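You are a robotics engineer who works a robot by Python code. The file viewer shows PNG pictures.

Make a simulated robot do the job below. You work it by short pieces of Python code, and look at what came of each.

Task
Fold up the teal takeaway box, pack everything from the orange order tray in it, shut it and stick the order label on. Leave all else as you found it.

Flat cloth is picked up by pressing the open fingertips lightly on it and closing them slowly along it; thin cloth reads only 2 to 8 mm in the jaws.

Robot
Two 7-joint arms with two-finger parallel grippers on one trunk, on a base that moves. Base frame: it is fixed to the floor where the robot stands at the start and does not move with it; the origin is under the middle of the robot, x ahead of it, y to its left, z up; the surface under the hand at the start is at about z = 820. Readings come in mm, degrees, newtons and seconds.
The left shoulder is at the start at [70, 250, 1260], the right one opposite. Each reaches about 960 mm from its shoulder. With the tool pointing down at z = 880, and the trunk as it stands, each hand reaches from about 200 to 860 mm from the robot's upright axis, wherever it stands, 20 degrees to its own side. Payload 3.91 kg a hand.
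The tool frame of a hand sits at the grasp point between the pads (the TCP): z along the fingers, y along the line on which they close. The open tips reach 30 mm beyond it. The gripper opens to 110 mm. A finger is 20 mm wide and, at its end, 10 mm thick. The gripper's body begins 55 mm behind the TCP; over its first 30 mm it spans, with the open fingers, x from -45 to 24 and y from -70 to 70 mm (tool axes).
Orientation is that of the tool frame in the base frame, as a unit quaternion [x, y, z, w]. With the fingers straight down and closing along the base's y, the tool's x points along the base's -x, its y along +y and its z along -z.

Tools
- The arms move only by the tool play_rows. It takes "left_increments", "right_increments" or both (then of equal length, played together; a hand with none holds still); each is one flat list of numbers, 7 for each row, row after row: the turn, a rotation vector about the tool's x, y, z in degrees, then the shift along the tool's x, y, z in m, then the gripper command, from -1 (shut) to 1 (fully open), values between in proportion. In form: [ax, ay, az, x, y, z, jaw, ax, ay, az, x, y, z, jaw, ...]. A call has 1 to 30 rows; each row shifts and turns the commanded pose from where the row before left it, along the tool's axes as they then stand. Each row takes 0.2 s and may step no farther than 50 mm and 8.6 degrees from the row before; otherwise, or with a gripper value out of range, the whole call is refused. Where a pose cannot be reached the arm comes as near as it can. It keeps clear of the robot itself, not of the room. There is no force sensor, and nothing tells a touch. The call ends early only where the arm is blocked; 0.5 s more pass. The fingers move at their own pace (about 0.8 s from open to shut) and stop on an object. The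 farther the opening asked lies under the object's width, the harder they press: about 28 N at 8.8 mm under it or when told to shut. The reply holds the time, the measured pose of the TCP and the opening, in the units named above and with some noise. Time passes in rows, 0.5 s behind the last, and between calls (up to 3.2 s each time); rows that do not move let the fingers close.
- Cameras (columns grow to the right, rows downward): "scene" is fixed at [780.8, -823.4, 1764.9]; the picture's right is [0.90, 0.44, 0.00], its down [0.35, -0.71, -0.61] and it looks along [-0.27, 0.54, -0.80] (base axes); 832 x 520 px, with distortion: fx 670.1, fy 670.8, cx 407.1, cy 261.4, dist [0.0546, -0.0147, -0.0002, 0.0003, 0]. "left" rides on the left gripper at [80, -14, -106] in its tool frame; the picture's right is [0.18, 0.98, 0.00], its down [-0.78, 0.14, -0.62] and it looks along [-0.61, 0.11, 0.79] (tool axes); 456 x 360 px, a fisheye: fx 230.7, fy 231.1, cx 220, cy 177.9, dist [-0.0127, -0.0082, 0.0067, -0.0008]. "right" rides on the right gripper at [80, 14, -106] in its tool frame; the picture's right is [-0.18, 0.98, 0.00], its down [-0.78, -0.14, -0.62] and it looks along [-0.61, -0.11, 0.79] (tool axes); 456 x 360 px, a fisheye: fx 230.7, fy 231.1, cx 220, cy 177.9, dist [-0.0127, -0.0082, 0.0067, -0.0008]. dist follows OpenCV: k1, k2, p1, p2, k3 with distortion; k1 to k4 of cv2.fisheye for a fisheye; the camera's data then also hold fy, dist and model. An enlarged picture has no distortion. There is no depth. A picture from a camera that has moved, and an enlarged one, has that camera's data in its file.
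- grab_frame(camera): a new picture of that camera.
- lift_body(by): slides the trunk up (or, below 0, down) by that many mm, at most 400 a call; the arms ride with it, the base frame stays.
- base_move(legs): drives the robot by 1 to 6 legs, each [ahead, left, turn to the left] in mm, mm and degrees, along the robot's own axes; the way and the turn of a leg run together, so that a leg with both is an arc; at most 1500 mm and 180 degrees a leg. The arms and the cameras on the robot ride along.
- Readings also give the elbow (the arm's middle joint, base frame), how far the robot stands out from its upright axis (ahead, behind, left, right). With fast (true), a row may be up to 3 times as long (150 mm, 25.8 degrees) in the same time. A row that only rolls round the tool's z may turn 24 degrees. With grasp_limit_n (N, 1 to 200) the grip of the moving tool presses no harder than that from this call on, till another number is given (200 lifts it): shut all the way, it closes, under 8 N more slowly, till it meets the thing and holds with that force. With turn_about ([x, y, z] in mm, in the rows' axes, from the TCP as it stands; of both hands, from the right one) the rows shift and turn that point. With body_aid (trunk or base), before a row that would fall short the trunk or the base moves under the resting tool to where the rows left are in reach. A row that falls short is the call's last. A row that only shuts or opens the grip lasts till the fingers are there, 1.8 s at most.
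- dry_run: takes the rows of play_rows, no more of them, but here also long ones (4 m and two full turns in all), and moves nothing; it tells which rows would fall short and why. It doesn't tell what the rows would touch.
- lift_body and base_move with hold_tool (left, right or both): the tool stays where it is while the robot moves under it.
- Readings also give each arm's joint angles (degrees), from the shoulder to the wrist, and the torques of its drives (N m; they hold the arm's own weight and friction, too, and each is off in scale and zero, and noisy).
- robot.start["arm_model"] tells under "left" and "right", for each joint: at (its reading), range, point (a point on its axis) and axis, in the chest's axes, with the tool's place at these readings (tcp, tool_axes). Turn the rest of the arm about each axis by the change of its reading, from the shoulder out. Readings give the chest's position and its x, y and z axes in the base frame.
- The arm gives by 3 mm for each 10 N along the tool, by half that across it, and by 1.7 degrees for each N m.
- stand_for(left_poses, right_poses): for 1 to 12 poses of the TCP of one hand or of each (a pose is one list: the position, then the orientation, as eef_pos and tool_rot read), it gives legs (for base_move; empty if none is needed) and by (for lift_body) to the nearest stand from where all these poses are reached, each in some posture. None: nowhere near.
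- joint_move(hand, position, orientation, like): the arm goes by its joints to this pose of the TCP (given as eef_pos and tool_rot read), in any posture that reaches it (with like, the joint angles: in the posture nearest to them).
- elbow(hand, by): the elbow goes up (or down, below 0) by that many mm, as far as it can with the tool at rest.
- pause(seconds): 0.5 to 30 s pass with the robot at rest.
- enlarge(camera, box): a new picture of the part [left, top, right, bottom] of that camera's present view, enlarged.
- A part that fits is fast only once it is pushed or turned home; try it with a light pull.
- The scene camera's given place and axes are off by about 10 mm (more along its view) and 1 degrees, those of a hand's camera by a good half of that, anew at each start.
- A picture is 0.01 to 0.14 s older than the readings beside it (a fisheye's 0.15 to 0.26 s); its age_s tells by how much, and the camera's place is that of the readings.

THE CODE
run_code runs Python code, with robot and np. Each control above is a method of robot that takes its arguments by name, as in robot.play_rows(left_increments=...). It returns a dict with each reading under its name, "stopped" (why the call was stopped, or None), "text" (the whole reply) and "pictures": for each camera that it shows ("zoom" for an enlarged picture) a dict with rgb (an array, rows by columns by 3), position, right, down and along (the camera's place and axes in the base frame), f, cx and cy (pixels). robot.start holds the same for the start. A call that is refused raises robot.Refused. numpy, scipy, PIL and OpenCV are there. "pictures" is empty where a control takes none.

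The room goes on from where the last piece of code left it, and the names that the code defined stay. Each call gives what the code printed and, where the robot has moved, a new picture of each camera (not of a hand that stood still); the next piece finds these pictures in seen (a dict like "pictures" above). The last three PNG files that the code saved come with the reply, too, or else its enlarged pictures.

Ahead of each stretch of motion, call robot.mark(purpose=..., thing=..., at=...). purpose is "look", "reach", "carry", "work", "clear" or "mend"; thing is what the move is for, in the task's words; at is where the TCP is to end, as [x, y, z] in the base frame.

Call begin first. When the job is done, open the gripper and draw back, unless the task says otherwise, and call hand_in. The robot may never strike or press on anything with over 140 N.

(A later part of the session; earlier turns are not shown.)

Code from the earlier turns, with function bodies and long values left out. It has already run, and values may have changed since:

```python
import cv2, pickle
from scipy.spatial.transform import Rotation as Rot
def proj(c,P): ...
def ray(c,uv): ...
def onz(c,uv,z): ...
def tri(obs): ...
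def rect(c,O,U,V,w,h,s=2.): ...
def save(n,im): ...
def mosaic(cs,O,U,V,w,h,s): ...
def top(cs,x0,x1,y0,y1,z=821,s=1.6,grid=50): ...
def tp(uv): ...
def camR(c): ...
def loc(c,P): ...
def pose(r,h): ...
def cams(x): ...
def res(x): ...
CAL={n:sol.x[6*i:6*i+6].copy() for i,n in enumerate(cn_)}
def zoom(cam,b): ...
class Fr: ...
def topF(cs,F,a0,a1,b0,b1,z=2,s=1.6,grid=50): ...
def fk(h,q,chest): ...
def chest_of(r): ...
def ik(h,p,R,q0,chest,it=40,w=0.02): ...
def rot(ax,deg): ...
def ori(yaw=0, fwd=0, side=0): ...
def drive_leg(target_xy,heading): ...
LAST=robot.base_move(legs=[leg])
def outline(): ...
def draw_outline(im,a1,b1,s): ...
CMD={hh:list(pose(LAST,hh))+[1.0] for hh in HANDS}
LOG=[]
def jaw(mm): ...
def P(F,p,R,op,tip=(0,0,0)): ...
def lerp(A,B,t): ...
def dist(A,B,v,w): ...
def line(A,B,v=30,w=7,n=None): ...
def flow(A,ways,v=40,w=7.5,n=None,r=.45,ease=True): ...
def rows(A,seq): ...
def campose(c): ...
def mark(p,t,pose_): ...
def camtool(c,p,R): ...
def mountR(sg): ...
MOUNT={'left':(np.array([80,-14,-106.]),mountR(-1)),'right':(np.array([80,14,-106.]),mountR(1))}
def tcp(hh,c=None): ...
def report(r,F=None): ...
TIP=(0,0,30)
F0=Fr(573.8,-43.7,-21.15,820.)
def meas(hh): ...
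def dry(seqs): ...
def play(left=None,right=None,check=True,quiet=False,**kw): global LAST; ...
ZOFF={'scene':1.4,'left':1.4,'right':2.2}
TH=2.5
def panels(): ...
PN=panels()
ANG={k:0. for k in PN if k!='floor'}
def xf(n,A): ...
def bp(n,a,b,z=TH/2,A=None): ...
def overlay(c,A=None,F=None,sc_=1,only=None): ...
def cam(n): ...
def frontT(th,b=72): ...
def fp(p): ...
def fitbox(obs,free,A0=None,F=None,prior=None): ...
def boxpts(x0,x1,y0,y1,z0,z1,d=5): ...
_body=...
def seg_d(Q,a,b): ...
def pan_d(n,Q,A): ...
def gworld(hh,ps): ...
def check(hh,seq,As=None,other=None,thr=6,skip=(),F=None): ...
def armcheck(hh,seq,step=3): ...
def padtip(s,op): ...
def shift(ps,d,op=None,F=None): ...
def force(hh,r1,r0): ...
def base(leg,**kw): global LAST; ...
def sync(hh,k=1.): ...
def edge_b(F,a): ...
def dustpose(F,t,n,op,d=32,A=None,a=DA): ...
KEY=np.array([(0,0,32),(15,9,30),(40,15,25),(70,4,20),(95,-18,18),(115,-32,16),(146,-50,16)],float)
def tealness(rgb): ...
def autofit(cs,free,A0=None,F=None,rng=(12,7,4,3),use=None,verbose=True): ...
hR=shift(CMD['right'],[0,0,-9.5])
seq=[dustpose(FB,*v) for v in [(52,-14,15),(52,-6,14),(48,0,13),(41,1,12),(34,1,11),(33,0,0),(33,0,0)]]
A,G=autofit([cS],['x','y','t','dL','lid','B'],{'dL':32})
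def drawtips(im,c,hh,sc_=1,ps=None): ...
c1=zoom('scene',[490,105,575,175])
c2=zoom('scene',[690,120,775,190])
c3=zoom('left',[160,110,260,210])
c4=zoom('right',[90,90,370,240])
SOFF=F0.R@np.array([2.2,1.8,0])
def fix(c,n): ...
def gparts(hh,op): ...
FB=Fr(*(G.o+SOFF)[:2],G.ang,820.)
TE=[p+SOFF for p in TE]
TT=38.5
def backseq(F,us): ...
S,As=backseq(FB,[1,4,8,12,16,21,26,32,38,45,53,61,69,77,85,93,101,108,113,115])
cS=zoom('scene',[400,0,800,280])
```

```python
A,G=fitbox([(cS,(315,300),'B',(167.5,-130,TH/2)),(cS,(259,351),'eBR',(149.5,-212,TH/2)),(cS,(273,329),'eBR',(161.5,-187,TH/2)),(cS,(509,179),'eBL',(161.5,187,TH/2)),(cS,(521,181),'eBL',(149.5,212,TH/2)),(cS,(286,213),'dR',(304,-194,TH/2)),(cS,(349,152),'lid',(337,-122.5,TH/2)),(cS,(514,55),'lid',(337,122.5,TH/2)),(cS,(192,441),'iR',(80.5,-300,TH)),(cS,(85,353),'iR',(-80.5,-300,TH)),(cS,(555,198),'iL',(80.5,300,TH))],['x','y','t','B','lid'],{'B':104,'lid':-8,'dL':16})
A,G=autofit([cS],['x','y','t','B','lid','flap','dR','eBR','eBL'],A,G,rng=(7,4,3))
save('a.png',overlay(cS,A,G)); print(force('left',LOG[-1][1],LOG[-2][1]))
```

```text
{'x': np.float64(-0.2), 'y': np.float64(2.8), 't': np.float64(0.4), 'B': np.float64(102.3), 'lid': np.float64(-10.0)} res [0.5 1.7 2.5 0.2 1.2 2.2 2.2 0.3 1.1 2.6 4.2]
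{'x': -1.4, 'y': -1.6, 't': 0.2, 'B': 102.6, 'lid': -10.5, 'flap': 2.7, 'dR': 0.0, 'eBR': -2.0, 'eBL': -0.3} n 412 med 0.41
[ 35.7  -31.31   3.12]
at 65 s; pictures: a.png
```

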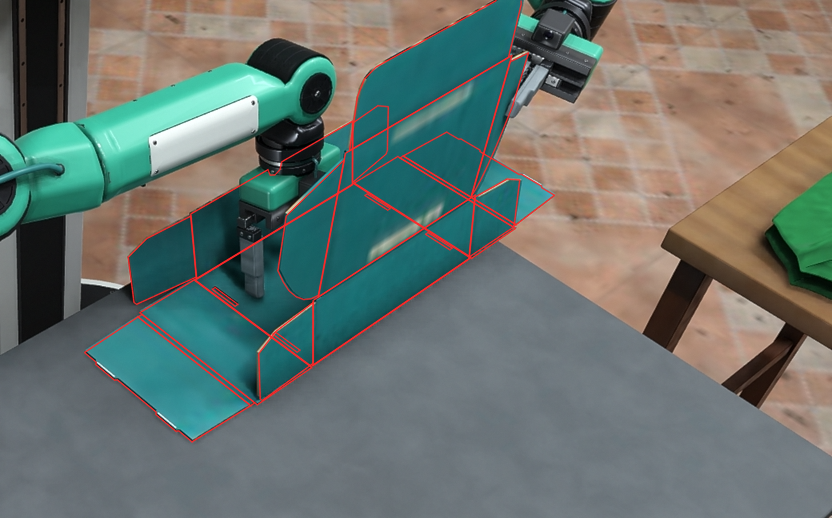

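```python
FB=G; ANG.update({k:A[k] for k in ('B','lid')}); ANG['dL']=16
c0=CMD['left']; seq=[shift(c0,[-1,0,-3]),shift(c0,[-2.5,0,-6.5]),shift(c0,[-4,0,-9])]
mark('work','teal takeaway box back wall',seq[-1]); play(left=seq)
cS=zoom('scene',[400,0,800,280]); A,G=autofit([cS],['x','y','t','B','lid','flap'],{'B':110,'lid':-22},rng=(16,10,6,4,3)); save('a.png',overlay(cS,A,G))
```

```text
left at [ 41.65 187.35 171.59] err [-2.74  0.73 11.82] [-0.52 -0.69  2.06] | read [ 42.65 187.94 170.1 ] open 6.6 
    q [  3.  44. -28. 100. 137. -49. -96.] elbow [-341.  513.  251.] tq [-6.53, 12.93, -4.9, -6.5, -3.67, 0.72, 0.24]
right at [-34.53 -40.92  34.57] err [-0.95  2.54 10.21] [-0.13 -0.63 -0.55] | read [-34.   -40.45  33.4 ] open 109.7 
    q [  35.   25.  -83.  110. -155.   88.  -98.] elbow [-133. -406.  238.] tq [6.58, 3.03, 0.58, 2.53, 1.4, -0.39, 0.31]
{'x': -0.0, 'y': -0.0, 't': 0.0, 'B': 99.1, 'lid': -1.5, 'flap': 3.9} n 405 med 0.44
at 66 s; pictures: scene, left, a.png
```

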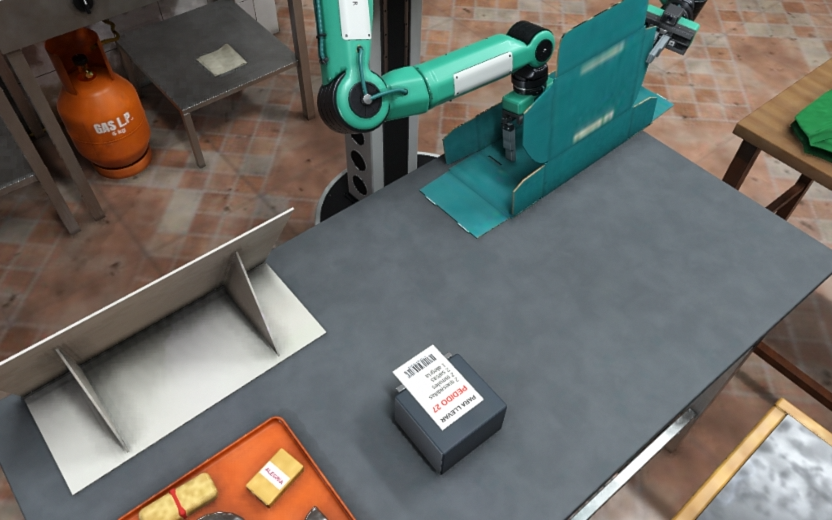

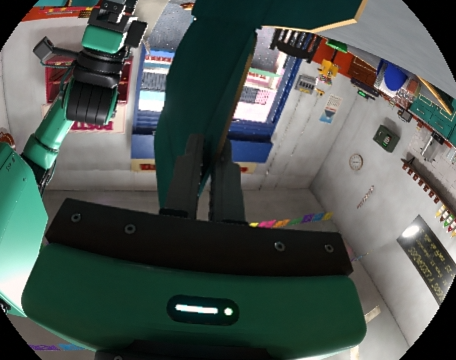

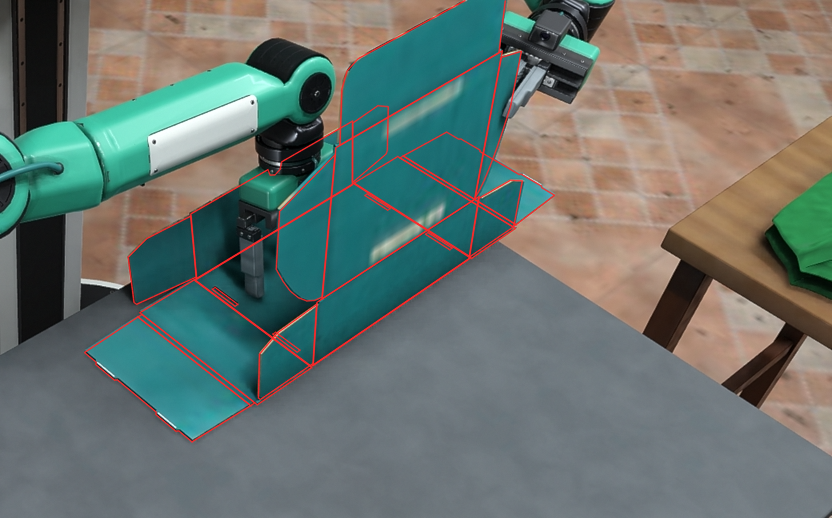

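```python
ANG.update({k:A[k] for k in ('B','lid','flap')})
pv=FB.l(meas('left')[0]+meas('left')[1]@[0,0,15]); R_,t_=xf('dL',ANG); print((pv-t_)@R_)
def dust2(B_,l_,d_,tw,a=261,t=53,op=0,F=None):
    A={**ANG,'B':B_,'lid':l_,'dL':d_}; R,tt=xf('dL',A)
    return P(F or FB,R@np.array([a,122.5+t,TH/2])+tt,R@rot('z',-tw)@ori(0,0,-90),op,tip=(0,0,15)),A
ks=[(103,-12,16,0),(103,-12,16,6),(103,-12,16,13),(103,-13,16,20),(104,-14,16,27),(105,-16,16,33),(108,-21,16,35),(112,-27,16,35),(115,-31,16,35)]
S,As=map(list,zip(*[dust2(*k) for k in ks]))
print([round(dist(a,b,1e9,1),1) for a,b in zip([CMD['left']]+S,S)],FB.l(S[0][0]),FB.l(CMD['left'][0]))
ks2=[(122,-37,16,35),(130,-43,16,35),(140,-50,16,35),(150,-56,16,35),(156,-60,16,35)]
S2,As2=map(list,zip(*[dust2(*k) for k in ks2]))
check('left',S+S2,As+As2,skip=[('f+','dL'),('f-','dL')],thr=12); check('right',[CMD['right']]*14,As+As2,other=S+S2,skip=['floor','table'],thr=15); print(dry(dict(left=S+S2)))
mark('work','teal takeaway box back wall',S[-1]); play(left=S)
cS=zoom('scene',[400,0,800,280]); A,G=autofit([cS],['x','y','t','B','lid','flap'],{'B':108,'lid':-18},rng=(16,10,6,4,3)); save('a.png',overlay(cS,A,G))
```

```text
[259.61 175.49   2.02]
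[np.float64(8.0), np.float64(6.0), np.float64(7.0), np.float64(7.3), np.float64(7.0), np.float64(6.3), np.float64(3.2), np.float64(2.0), np.float64(1.0)] [ 47.91 187.87 173.33] [ 44.39 186.62 159.77]
   left clear
   right ('f+', 'table') [(0, -7.0), '...', (0, -7.0), '...', (13, -7.0)]
   right ('f-', 'table') [(0, -7.1), '...', (0, -7.1), '...', (13, -7.1)]
   right ('body', 'lid') [(12, 10.9), (13, 4.3)]
True
left at [ 47.66 186.77 179.02] err [2.61 1.52 0.94] [-2.18 -0.33  0.97] | read [ 46.97 187.5  177.2 ] open 2.9 
    q [ 26.  59. -52. 113.  96. -41. -48.] elbow [-267.  580.  352.] tq [6.71, 10.28, 1.83, 7.45, 1.33, -2.31, 0.11]
right at [-34.75 -41.6   34.42] err [-1.17  1.86 10.07] [-0.27 -0.09 -1.06] | read [-35.61 -40.26  33.  ] open 109.8 
    q [  35.   25.  -83.  110. -155.   88.  -98.] elbow [-134. -409.  236.] tq [9.23, 3.87, 2.64, 0.64, 0.11, -0.55, 0.45]
{'x': -2.6, 'y': 1.3, 't': 1.1, 'B': 105.2, 'lid': -18.7, 'flap': 2.8} n 403 med 0.45
at 69 s; pictures: scene, left, a.png
```

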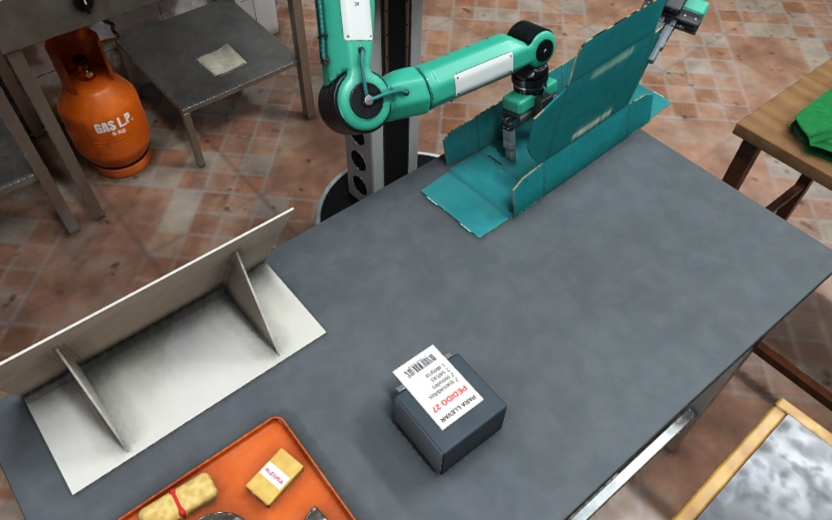

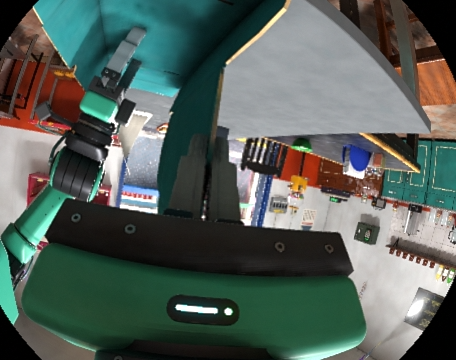

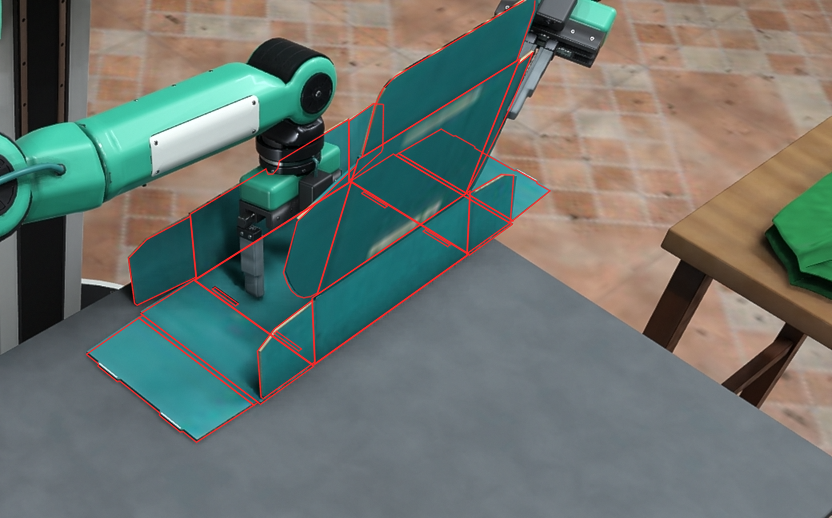

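```python
FB=G; ANG.update({k:A[k] for k in ('B','lid','flap')})
pv=FB.l(meas('left')[0]+meas('left')[1]@[0,0,15]); R_,t_=xf('dL',ANG); pl_=(pv-t_)@R_; print(pl_)
GA,GT=pl_[0],pl_[1]-122.5
ks=[(113,-27,16,35),(119,-33,16,35),(124,-37,16,35),(127,-39,16,35)]
S,As=map(list,zip(*[dust2(*k,a=GA,t=GT) for k in ks])); print([FB.l(s[0]) for s in [CMD['left']]+S])
mark('work','teal takeaway box back wall',S[-1]); play(left=S)
cS=zoom('scene',[400,0,800,280]); A,G=autofit([cS],['x','y','t','B','lid','flap'],{'B':116,'lid':-26},rng=(16,10,6,4,3)); save('a.png',overlay(cS,A,G))
```

```text
[256.6  175.03   1.09]
[array([ 51.19, 182.95, 178.09]), array([ 43.84, 184.81, 174.52]), array([ 36.22, 184.81, 170.81]), array([ 28.48, 184.81, 166.91]), array([ 23.31, 184.81, 164.21])]
left at [ 22.95 184.87 167.32] err [-0.35  0.06  3.11] [-1.28 -0.03  0.99] | read [ 22.19 186.06 167.2 ] open 2.5 
    q [ 21.  62. -53. 117.  93. -34. -49.] elbow [-276.  591.  354.] tq [3.37, 14.58, 1.32, 3.16, 0.19, -1.89, 0.11]
right at [-33.06 -42.28  34.34] err [-1.22  1.92  9.98] [-0.26 -0.22 -1.02] | read [-33.81 -40.96  33.  ] open 109.8 
    q [  35.   25.  -83.  110. -155.   88.  -98.] elbow [-139. -407.  237.] tq [8.8, 4.05, 2.43, 0.62, 0.31, -0.2, 0.42]
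{'x': 0.3, 'y': -0.0, 't': -0.0, 'B': 123.6, 'lid': -32.9, 'flap': 1.2} n 370 med 0.48
at 70 s; pictures: scene, left, a.png
```

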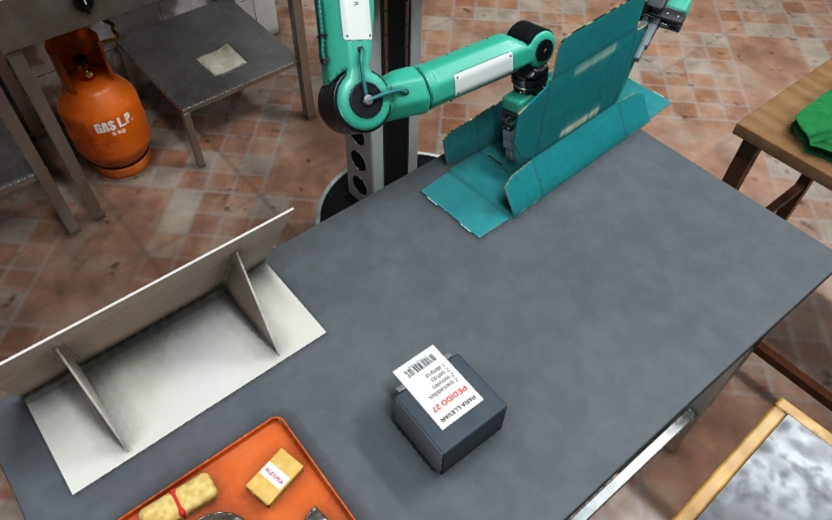

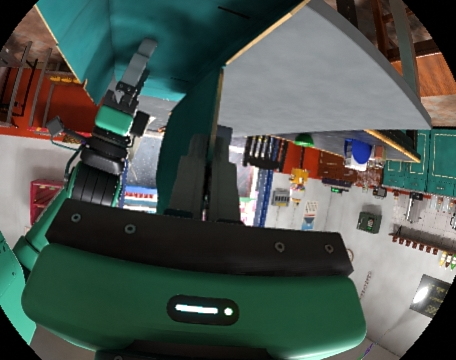

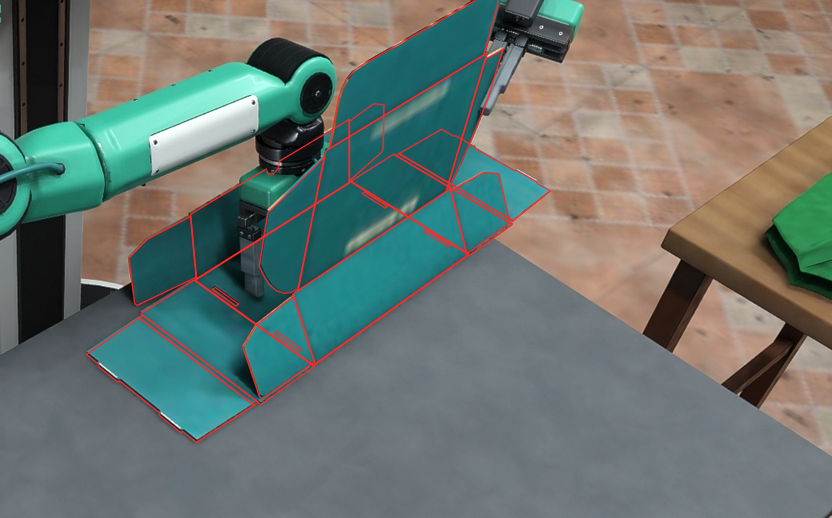

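```python
FB=G; ANG.update({k:A[k] for k in ('B','lid','flap')})
ks=[(133,-45,16,35),(140,-51,16,35),(147,-58,16,35),(152,-62,16,35),(155,-65,16,35)]
S,As=map(list,zip(*[dust2(*k,a=GA,t=GT) for k in ks]))
check('left',S,As,skip=[('f+','dL'),('f-','dL')],thr=12); check('right',[CMD['right']]*5,As,other=S,skip=['floor','table'],thr=15)
mark('work','teal takeaway box back wall',S[-1]); play(left=S)
cS=zoom('scene',[400,0,800,280]); A,G=autofit([cS],['x','y','t','B','lid','flap','eBL','eBR'],{'B':147,'lid':-56,'eBL':-15,'eBR':-15},rng=(16,10,6,4,3)); save('a.png',overlay(cS,A,G))
```

```text
left clear
   right ('f+', 'table') [(0, -7.0), (1, -7.0), (2, -7.0), (3, -7.0), (4, -7.0)]
   right ('f-', 'table') [(0, -7.1), (1, -7.1), (2, -7.1), (3, -7.1), (4, -7.1)]
   right ('body', 'lid') [(3, 11.9), (4, 10.0)]
left at [ -6.67 185.38 140.09] err [-1.89  0.57  6.9 ] [-1.07 -0.03  1.09] | read [ -5.08 187.03 141.1 ] open 2.2 
    q [ 16.  63. -54. 118.  91. -29. -54.] elbow [-295.  591.  358.] tq [-0.45, 14.55, -1.85, -2.9, -0.8, -2.37, 0.16]
right at [-33.83 -42.16  36.03] err [-1.67  2.05 11.68] [-0.22 -0.26 -1.01] | read [-34.22 -41.01  33.  ] open 109.8 
    q [  35.   25.  -83.  110. -155.   88.  -98.] elbow [-139. -407.  237.] tq [8.23, 4.93, 2.08, 1.22, 0.62, -0.14, 0.46]
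{'x': 0.7, 'y': -0.5, 't': -0.2, 'B': 148.8, 'lid': -56.3, 'flap': 0.1, 'eBL': 0.0, 'eBR': -33.9} n 384 med 0.45
at 73 s; pictures: scene, left, a.png
```

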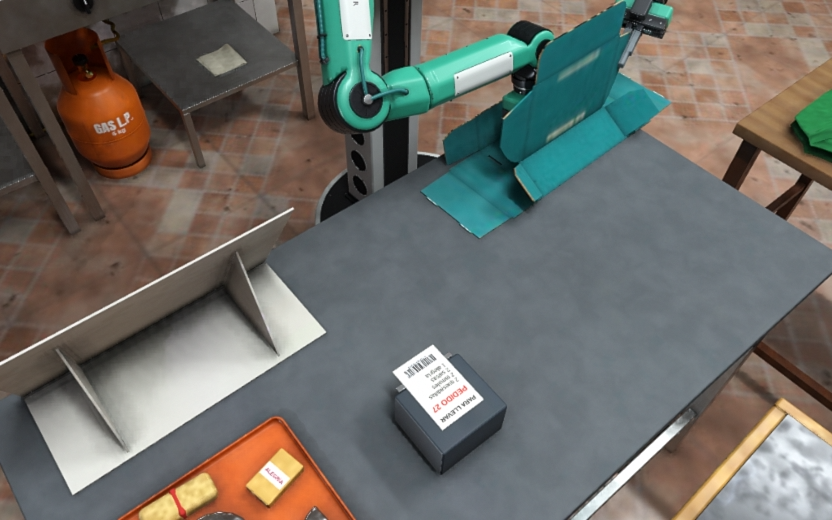

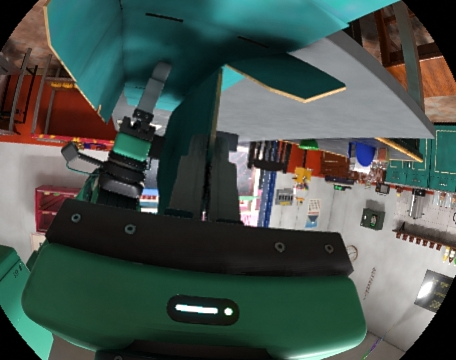

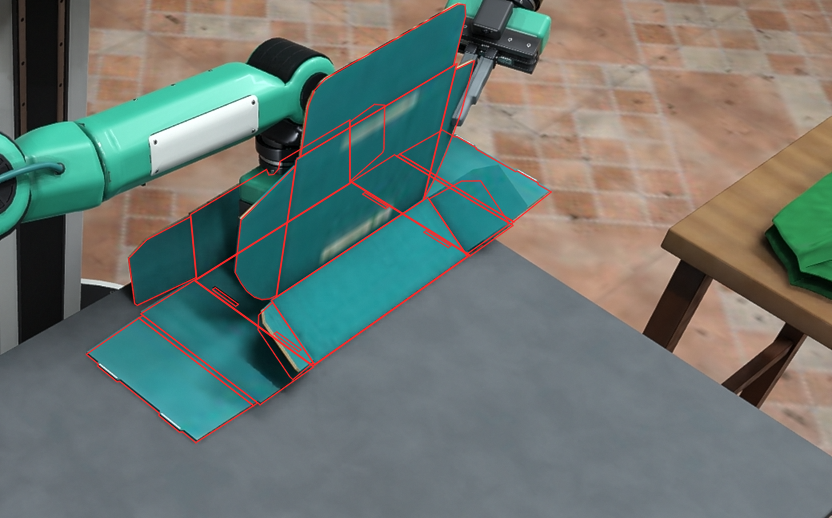

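```python
ks=[(161,-71,16,35),(166,-76,16,35),(168,-78,16,35)]
S,As=map(list,zip(*[dust2(*k,a=GA,t=GT) for k in ks]))
check('left',S,[{**a_,'eBL':-55} for a_ in As],skip=[('f+','dL'),('f-','dL')],thr=12); check('right',[CMD['right']]*3,As,other=S,skip=['floor','table'],thr=15)
mark('work','teal takeaway box back wall',S[-1]); play(left=S+[S[-1]]*3)
cS=zoom('scene',[400,0,800,280]); A,G=autofit([cS],['x','y','t','B','lid','flap'],{'B':159,'lid':-67,'eBL':-55,'eBR':-55},rng=(16,10,6,4,3)); save('a.png',overlay(cS,A,G))
```

```text
left clear
   right ('f+', 'table') [(0, -7.0), (1, -7.0), (2, -7.0)]
   right ('f-', 'table') [(0, -7.1), (1, -7.1), (2, -7.1)]
   right ('body', 'lid') [(0, 6.8), (1, 4.8), (2, 4.2)]
left at [-12.84 185.78 124.34] err [-2.25  0.97  8.54] [-0.88  0.19  1.11] | read [-11.6  186.88 122.4 ] open 2.4 
    q [ 15.  62. -54. 117.  91. -28. -56.] elbow [-301.  594.  352.] tq [0.82, 14.72, -0.59, -1.56, -0.56, -1.55, 0.03]
right at [-33.84 -42.12  35.98] err [-1.68  2.09 11.62] [-0.22 -0.35 -1.  ] | read [-34.22 -41.01  33.1 ] open 109.8 
    q [  35.   25.  -83.  110. -155.   88.  -98.] elbow [-139. -407.  237.] tq [8.28, 4.15, 2.19, 1.18, 0.51, -0.23, 0.41]
{'x': 0.9, 'y': -0.5, 't': -0.2, 'B': 159.9, 'lid': -67.4, 'flap': 0.3} n 376 med 0.45
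at 74 s; pictures: scene, left, a.png
```

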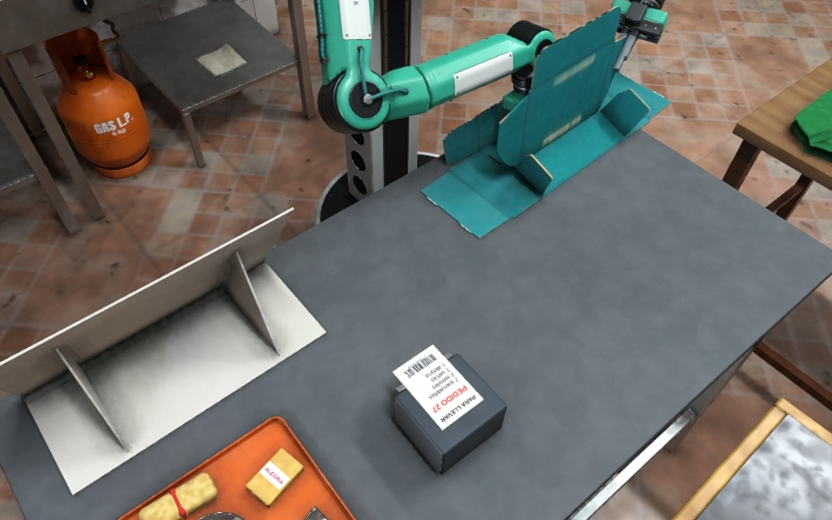

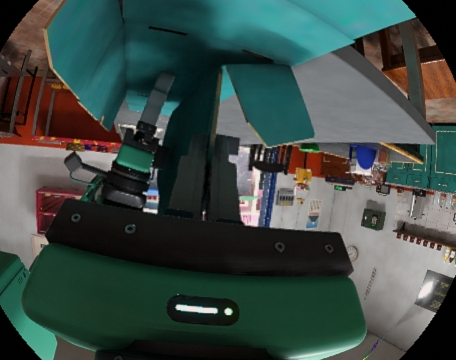

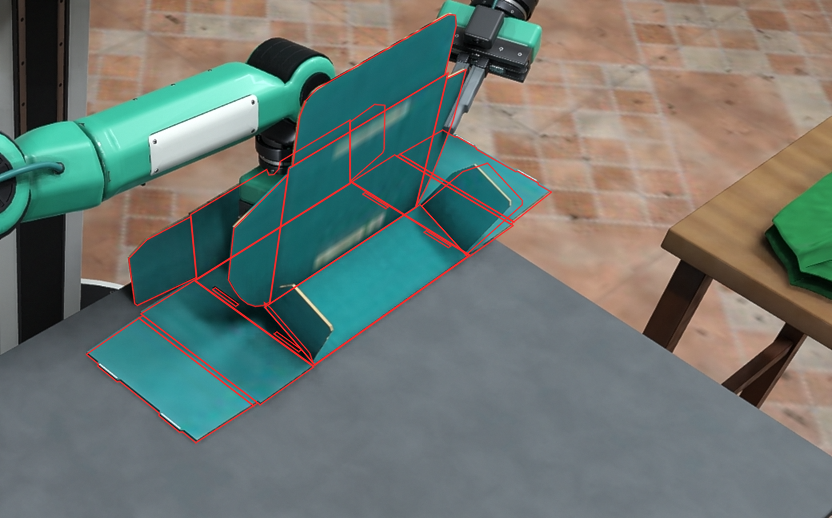

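```python
FB=G
ks=[(161,-70,16,35),(150,-64,16,35),(138,-57,15,35),(126,-50,14,35),(114,-44,13,35),(103,-39,12,35),(94,-35,11,35),(88,-33,10,35),(86,-33,10,35)]
S,As=map(list,zip(*[dust2(*k,a=GA,t=GT) for k in ks]))
def along(ps,d,op=None): return [ps[0]+ps[1]@np.asarray(d,float),ps[1],ps[2] if op is None else jaw(op)]
S2=[along(S[-1],[0,0,0],36),along(S[-1],[0,0,-12],36),along(S[-1],[0,0,-36],36),along(S[-1],[0,0,-56],30)]
print([round(dist(a,b,1e9,1),1) for a,b in zip([CMD['left']]+S,S)])
check('left',S+S2,[{**a_,'eBL':-50} for a_ in As],skip=[('f+','dL'),('f-','dL')],thr=12)
mark('clear','teal takeaway box lid flap',S2[-1]); play(left=S+S2)
cS=zoom('scene',[400,0,800,280]); A,G=autofit([cS],['x','y','t','B','lid','flap','eBR','eBL','dL'],{'B':81,'lid':-33,'eBL':-35,'eBR':-35,'dL':8},rng=(16,10,6,4,3)); save('a.png',overlay(cS,A,G)); save('b.png',overlay(cam('left'),A,G,sc_=2))
```

```text
[np.float64(1.0), np.float64(5.0), np.float64(5.1), np.float64(5.1), np.float64(6.1), np.float64(6.1), np.float64(5.1), np.float64(4.1), np.float64(2.0)]
   left clear
left at [153.25 230.2  196.68] err [-1.68 -1.31 -0.62] [-0.78  0.63 -0.12] | read [154.35 231.55 193.  ] open 30.1 
    q [ 45.  45. -54.  79. 117. -80. -44.] elbow [-149.  520.  344.] tq [19.66, 9.12, 7.13, 5.14, 0.68, -0.55, -0.3]
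right at [-34.37 -41.58  35.96] err [-1.46  2.26 11.6 ] [-0.2  -0.16 -0.92] | read [-34.74 -40.44  33.  ] open 109.8 
    q [  34.   25.  -83.  110. -155.   88.  -98.] elbow [-140. -409.  239.] tq [8.59, 4.45, 2.33, 0.43, 0.18, -0.3, 0.36]
{'x': -1.0, 'y': 0.3, 't': 0.2, 'B': 84.4, 'lid': -35.6, 'flap': 62.0, 'eBR': -35.5, 'eBL': -34.0, 'dL': 16.6} n 298 med 0.38
at 78 s; pictures: scene, left, a.png, b.png
```

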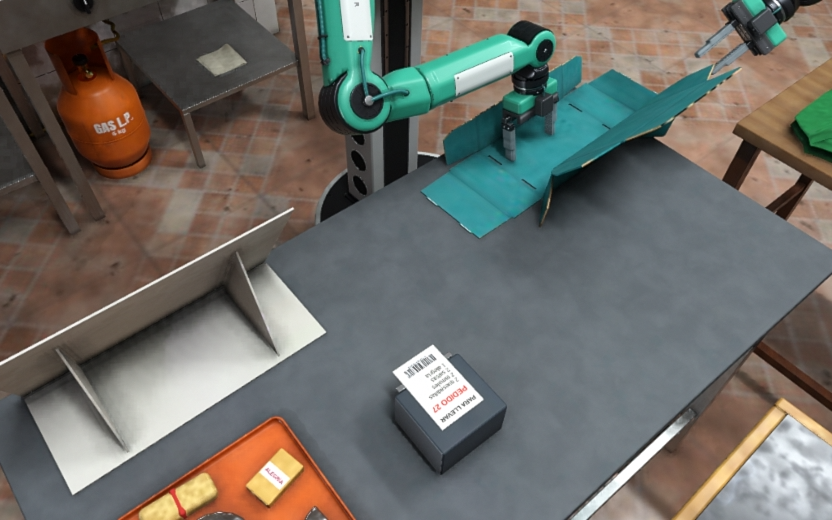

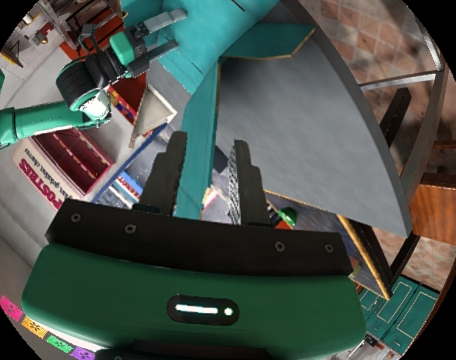

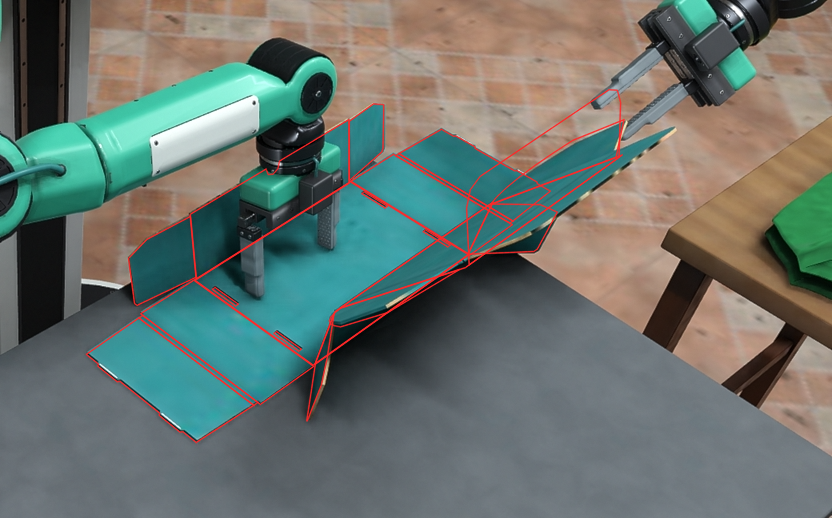

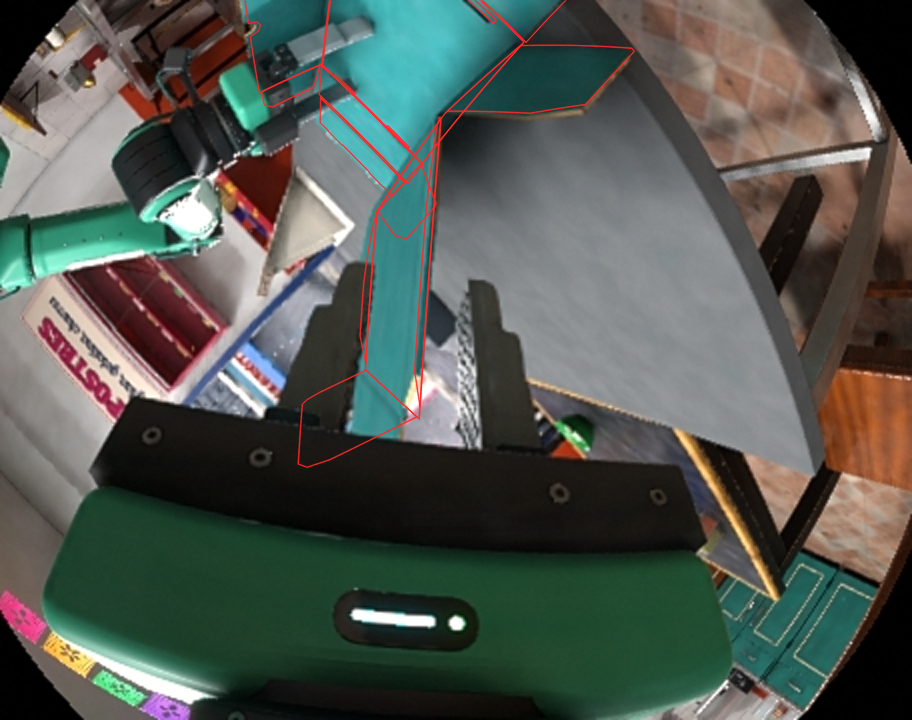

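```python
A['flap']=0.; A['dL']=14.; FB=G; ANG.update(A); sync('left',.7)
def inpoly(q,pl,m=0):
    ins=np.zeros(len(q),bool)
    for i in range(len(pl)):
        a,b=pl[i],pl[(i+1)%len(pl)]
        if a[1]!=b[1]: ins^=((a[1]>q[:,1])!=(b[1]>q[:,1]))&(q[:,0]<(b[0]-a[0])*(q[:,1]-a[1])/(b[1]-a[1])+a[0])
    return ins
def fingers(op):
    w=op/2; return np.vstack([np.vstack([boxpts(-10,10,k*w,k*(w+8),27,30,2),boxpts(-10,10,k*w,k*(w+11.5),5,26,2),boxpts(-10,10,k*w,k*(w+17),-40,5,2.5),boxpts(-12,12,k*w,k*(w+17),-55,-40,3)]) for k in (1,-1)])
FING0=fingers(0)
def touch(n,A,p0,R,gap=0,pts=None,face=-1,verbose=False):
    "tip-centre position: p0 slid along the panel's normal until the fingers just touch its outer face"
    pts=FING0 if pts is None else pts
    A={**ANG,**A}; Rn,t=xf(n,A); L=((pts-[0,0,30])@R.T+p0-t)@Rn
    ins=inpoly(L[:,:2],np.array(PN[n][3],float)); zz_=L[ins,2]
    s=(-zz_.max()-gap) if face<0 else (TH-zz_.min()+gap)
    if verbose: i=np.argmax(zz_); print('    contact',np.round(L[ins][i][:2]),'tool pt',pts[ins][i])
    return p0+Rn[:,2]*s
def earpath(n,eps,r,ztip,Rfun,gap=None,verbose=False):
    sa=-1 if n[1]=='F' else 1; sb=1 if n[2]=='L' else -1; S=[];As=[]
    for i,e in enumerate(eps):
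        A={n:e}; p0=bp(n,sa*100,sb*(130+r(e)),-10,A); dn=bp(n,sa*101,sb*(130+r(e)),-10,A)-p0; R=Rfun(e)
        for _ in range(3):
            p0=p0+dn*(ztip(e)-p0[2])/dn[2]; p0=touch(n,A,p0,R,gap[i] if gap else 0,verbose=verbose and _==2)
        S.append(P(FB,p0,R,0,tip=TIP)); As.append(A)
    return S,As
I=np.interp
RbL=lambda e: ori(0,I(e,[-35,20,90,165],[-6,4,8,10]),-I(e,[-35,10,60,110,165],[56,52,32,18,18]))
epsB=[-35,-28,-15,0,15,30,45,60,76,92,108,124,140,153,162,166]
SB,AB=earpath('eBL',epsB,lambda e:I(e,[-35,20,165],[72,66,62]),lambda e:I(e,[-35,30,90],[26,20,13]),RbL,gap=[7]+[0]*15,verbose=True)
for s in SB: print(FB.l(s[0]+s[1]@TIP),end=' ')
print([round(dist(a,b,1e9,1),1) for a,b in zip(SB,SB[1:])])
app=flow(CMD['left'],[P(FB,[165,245,120],RbL(-35),0,tip=TIP),along(SB[0],[-4,0,-42]),SB[0]],v=35)
check('left',app,thr=8); check('left',SB,AB,skip=[('f+','eBL'),('f-','eBL')],thr=8); print(dry(dict(left=app+SB)))
```

```text
contact [119. 212.] tool pt [10.   9.2 13.4]
    contact [148. 211.] tool pt [ 10.  -17.   -2.5]
    contact [144. 211.] tool pt [ 10. -17.   0.]
    contact [140. 212.] tool pt [ 10. -17.   0.]
    contact [116. 195.] tool pt [ 10.  -11.5  26. ]
    contact [112. 197.] tool pt [ 10.  -11.5  26. ]
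    contact [108. 199.] tool pt [ 10.  -11.5  26. ]
    contact [104. 201.] tool pt [ 10.  -11.5  26. ]
    contact [100. 204.] tool pt [ 10.  -11.5  26. ]
    contact [102. 187.] tool pt [-10.  -11.5  26. ]
    contact [102. 189.] tool pt [-10.  -11.5  26. ]
    contact [102. 192.] tool pt [-10.  -11.5  26. ]
    contact [103. 195.] tool pt [-10.  -11.5  26. ]
    contact [ 99. 195.] tool pt [-10.  -8.  30.]
    contact [100. 197.] tool pt [-10.  -8.  30.]
    contact [101. 197.] tool pt [-10.  -8.  30.]
[152.89 173.33  26.  ] [138.95 184.19  25.35] [122.79 193.21  24.15] [103.2  198.18  22.77] [ 84.37 197.79  21.38] [ 67.68 194.01  20.  ] [ 51.89 186.25  18.25] [ 38.43 174.34  16.5 ] [ 27.94 157.42  14.63] [ 23.   138.29  13.  ] [ 22.92 122.57  13.  ] [ 27.38 106.03  13.  ] [36.83 90.61 13.  ] [47.84 80.24 13.  ] [56.79 74.71 13.  ] [61.09 72.69 13.  ] [np.float64(1.4), np.float64(2.6), np.float64(3.0), np.float64(4.0), np.float64(6.2), np.float64(6.1), np.float64(6.1), np.float64(4.6), np.float64(4.6), np.float64(4.5), np.float64(0.7), np.float64(0.4), np.float64(0.3), np.float64(0.2), np.float64(0.1)]
   left ('f+', 'eBL') [(11, 7.7), (12, 6.6)]
   left ('f-', 'eBL') [(11, 7.8), (12, 6.7)]
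   left ('f+', 'oL') [(8, 6.7), (9, 5.6), (10, 6.4)]
   left ('f+', 'floor') [(10, 6.2), (11, 6.2), (12, 6.1), (13, 6.1), (14, 6.0), (15, 6.0)]
True
at 78 s; pictures: scene
```

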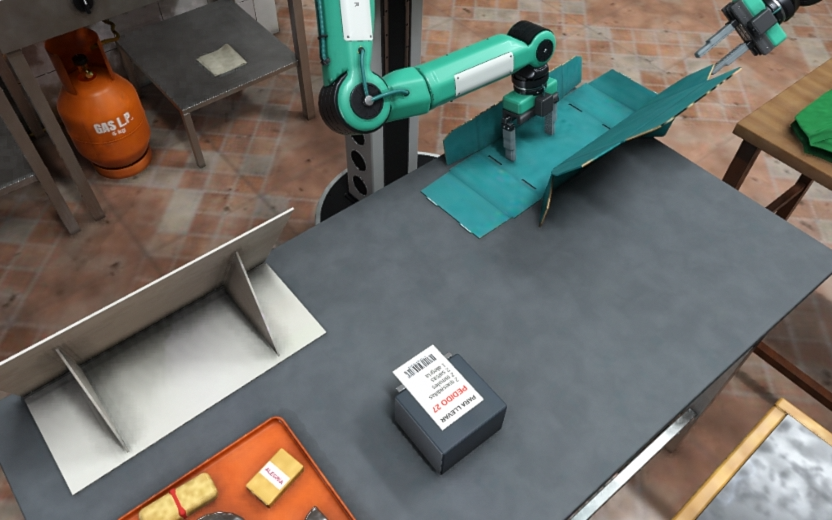

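```python
epsB=[-35,-28,-15,0,15,30,45,60,76,92,108,124,140,152,160,163,163]
SB,AB=earpath('eBL',epsB,lambda e:I(e,[-35,20,165],[72,66,62]),lambda e:I(e,[-35,30,90],[26,20,14]),RbL,gap=[7]+[0]*16)
SBr,_=earpath('eBL',[155,138,118,98,80],lambda e:62,lambda e:15,lambda e:RbL(140))
out=P(FB,[22,176,22],ori(0,10,-18),0,tip=TIP)
mark('reach','teal takeaway box left back ear',app[-1]); play(left=app,quiet=True)
mark('work','teal takeaway box left back ear',SB[-1]); play(left=SB[1:])
cS=zoom('scene',[470,20,740,220]); save('a.png',overlay(cS,AB[-1]))
mark('clear','teal takeaway box left back ear',out); play(left=SBr+[out])
cS=zoom('scene',[470,20,740,220]); save('b.png',overlay(cS,{'eBL':86})); save('c.png',overlay(cam('left'),{'eBL':86},sc_=2))
```

```text
left at [51.26 82.36 43.05] err [-1.76 -1.09  0.95] [-0.3   0.39 -0.15] | read [51.83 84.25 40.1 ] open 0.0 
    q [ 40.  36. -78. 104.  46. -62.  65.] elbow [-142.  467.  289.] tq [15.91, 4.53, 6.34, 6.76, -0.1, -0.23, -0.41]
right at [-33.79 -40.93  33.89] err [-1.72  3.07  9.53] [-0.18 -0.13 -0.81] | read [-33.76 -40.65  33.  ] open 109.8 
    q [  35.   25.  -83.  110. -155.   88.  -98.] elbow [-138. -406.  236.] tq [8.46, 5.1, 2.42, 0.43, 0.13, -0.02, 0.38]
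left at [ 16.6  182.93  51.67] err [-0.44 -2.34  1.57] [ 0.01  0.11 -0.03] | read [ 18.04 184.59  50.9 ] open 0.0 
    q [ 38.  52. -77. 112.  49. -55.  60.] elbow [-199.  547.  333.] tq [13.06, 8.09, 5.65, 5.58, 0.1, -0.41, -0.4]
right at [-33.83 -40.9   33.91] err [-1.76  3.1   9.55] [-0.17 -0.19 -0.8 ] | read [-33.8  -40.55  33.  ] open 109.8 
    q [  34.   25.  -83.  110. -155.   88.  -98.] elbow [-139. -405.  239.] tq [8.55, 4.14, 2.21, 0.49, 0.38, -0.13, 0.42]
at 86 s; pictures: scene, left, a.png, b.png, c.png
```

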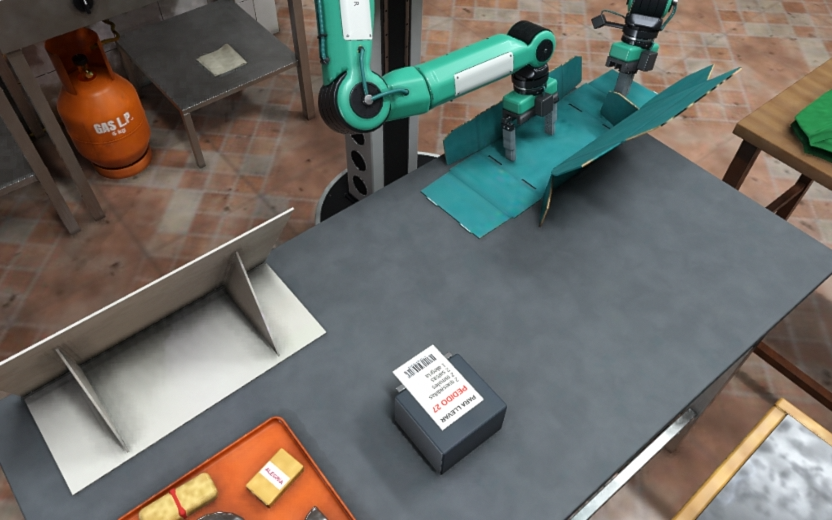

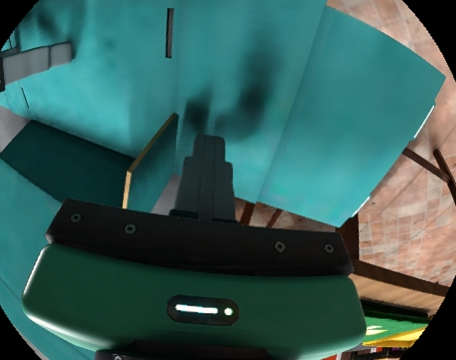

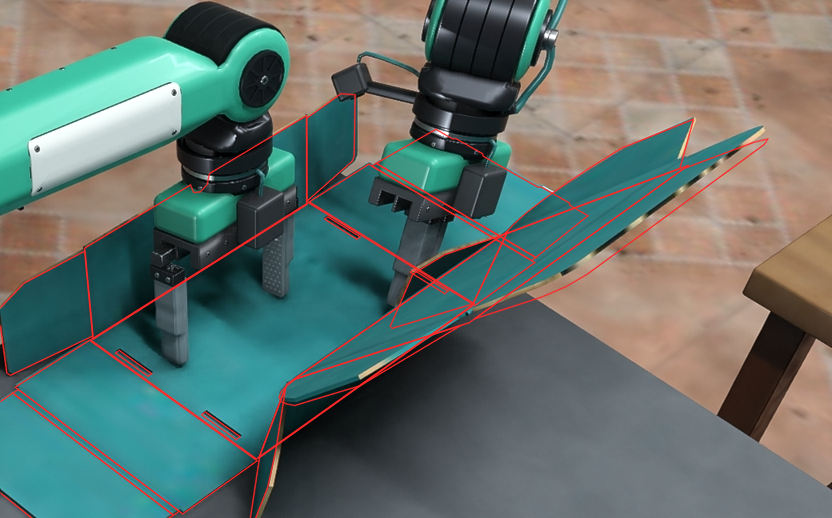

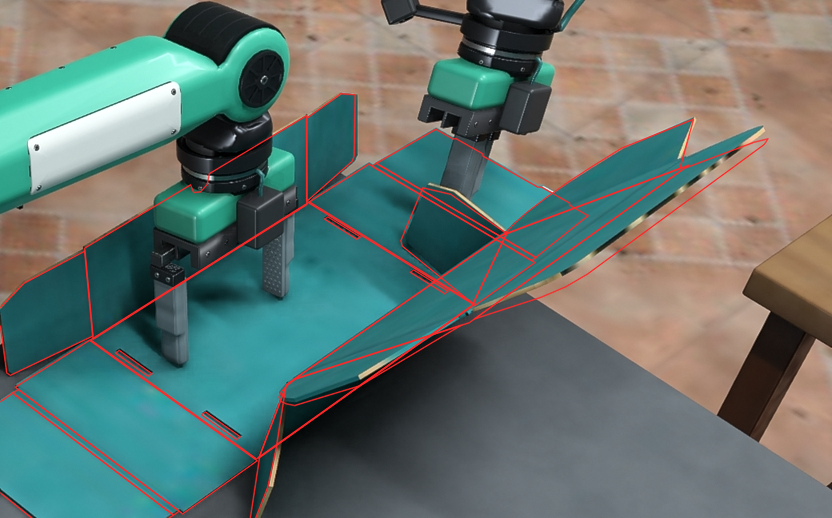

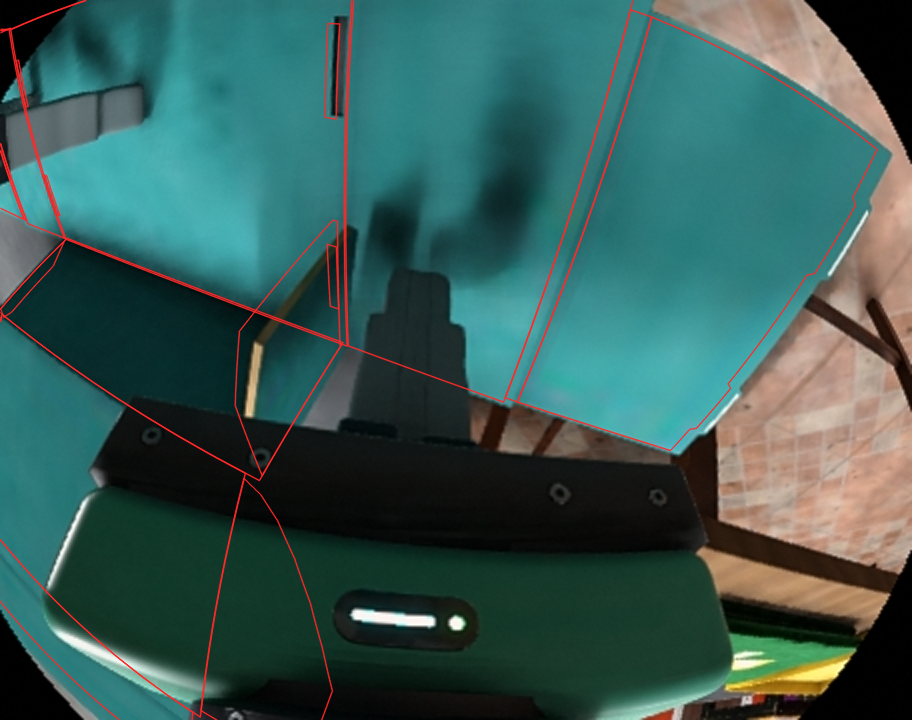

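```python
ANG['eBL']=83.; ANG['flap']=6.; sync('left',.5)
RfL=lambda e: ori(0,I(e,[-10,40,120,165],[17,14,0,-3]),-I(e,[-10,60,130,165],[14,16,25,25]))
epsF=[-10,-3,12,28,44,60,76,92,108,124,140,153,162,166,166]
SF,AF=earpath('eFL',epsF,lambda e:I(e,[-10,165],[66,62]),lambda e:I(e,[-10,30,90,165],[20,20,20,14]),RfL,gap=[7]+[0]*14,verbose=True)
app=flow(CMD['left'],[P(FB,[-60,243,28],ori(0,14,-16),0,tip=TIP),P(FB,[-138,243,24],RfL(-10),0,tip=TIP),SF[0]],v=35,r=.3)
SFr,_=earpath('eFL',[158,140,120,100,80],lambda e:62,lambda e:18,lambda e:RfL(150))
out=P(FB,[-22,178,26],ori(0,0,-25),0,tip=TIP)
check('left',app,thr=8); check('left',SF,AF,skip=[('f+','eFL'),('f-','eFL')],thr=8); print(dry(dict(left=app+SF+SFr+[out])))
```

```text
contact [-115.  206.] tool pt [-10.   11.5  26. ]
    contact [-111.  207.] tool pt [-10.   11.5  26. ]
    contact [-113.  188.] tool pt [-10.  -11.5  26. ]
    contact [-108.  191.] tool pt [-10.  -11.5  26. ]
    contact [-104.  195.] tool pt [-10.  -11.5  26. ]
    contact [-122.  200.] tool pt [-10. -17.   5.]
    contact [-97. 202.] tool pt [-10.  -11.5  26. ]
    contact [-99. 185.] tool pt [ 10.  -11.5  26. ]
    contact [-98. 188.] tool pt [ 10.  -11.5  26. ]
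    contact [-99. 192.] tool pt [ 10.  -11.5  26. ]
    contact [-95. 193.] tool pt [10. -8. 30.]
    contact [-97. 195.] tool pt [10. -8. 30.]
    contact [-98. 196.] tool pt [10. -8. 30.]
    contact [-99. 197.] tool pt [10. -8. 30.]
    contact [-99. 197.] tool pt [10. -8. 30.]
   left ('f+', 'eFL') [(8, 7.2)]
   left ('f+', 'floor') [(12, 7.5), (13, 7.2), (14, 7.2)]
True
at 86 s; pictures: scene
```

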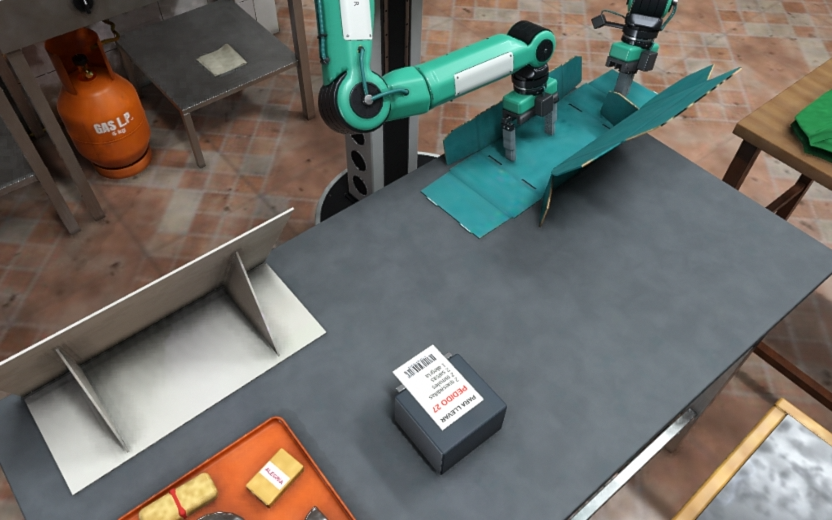

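```python
mark('reach','teal takeaway box left front ear',app[-1]); play(left=app,quiet=True)
mark('work','teal takeaway box left front ear',SF[-1]); play(left=SF[1:])
cS=zoom('scene',[470,20,740,220]); save('a.png',overlay(cS,AF[-1]))
mark('clear','teal takeaway box left front ear',out); play(left=SFr+[out])
cS=zoom('scene',[500,30,680,170]); save('b.png',overlay(cS,{'eFL':86})); save('c.png',overlay(cam('left'),{'eFL':86},sc_=2))
```

```text
left at [-62.46  83.04  41.1 ] err [-0.97 -2.21 -0.05] [-0.2   0.12 -0.2 ] | read [-61.74  85.12  39.1 ] open 0.0 
    q [ 33.  42. -79. 114.  54. -59.  67.] elbow [-190.  503.  288.] tq [11.06, 6.66, 4.86, 6.81, 0.3, -0.27, -0.4]
right at [-33.63 -40.9   33.93] err [-1.57  3.09  9.57] [-0.16 -0.15 -0.73] | read [-33.67 -40.61  33.  ] open 109.8 
    q [  34.   25.  -83.  110. -155.   88.  -98.] elbow [-141. -405.  238.] tq [8.44, 5.12, 2.28, 0.5, 0.25, -0.13, 0.3]
left at [-21.52 186.26  55.02] err [ 0.48 -4.42  1.83] [-0.13  0.09 -0.18] | read [-21.96 189.91  52.6 ] open 0.0 
    q [ 36.  55. -76. 113.  64. -53.  53.] elbow [-215.  565.  343.] tq [11.4, 10.42, 6.05, 5.6, 0.2, -0.38, -0.41]
right at [-33.68 -40.96  33.88] err [-1.61  3.03  9.52] [-0.16 -0.18 -0.72] | read [-33.67 -40.61  33.  ] open 109.8 
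    q [  34.   25.  -83.  110. -155.   88.  -98.] elbow [-139. -404.  236.] tq [8.6, 4.34, 2.17, 0.59, 0.37, -0.21, 0.35]
at 93 s; pictures: scene, left, a.png, b.png, c.png
```

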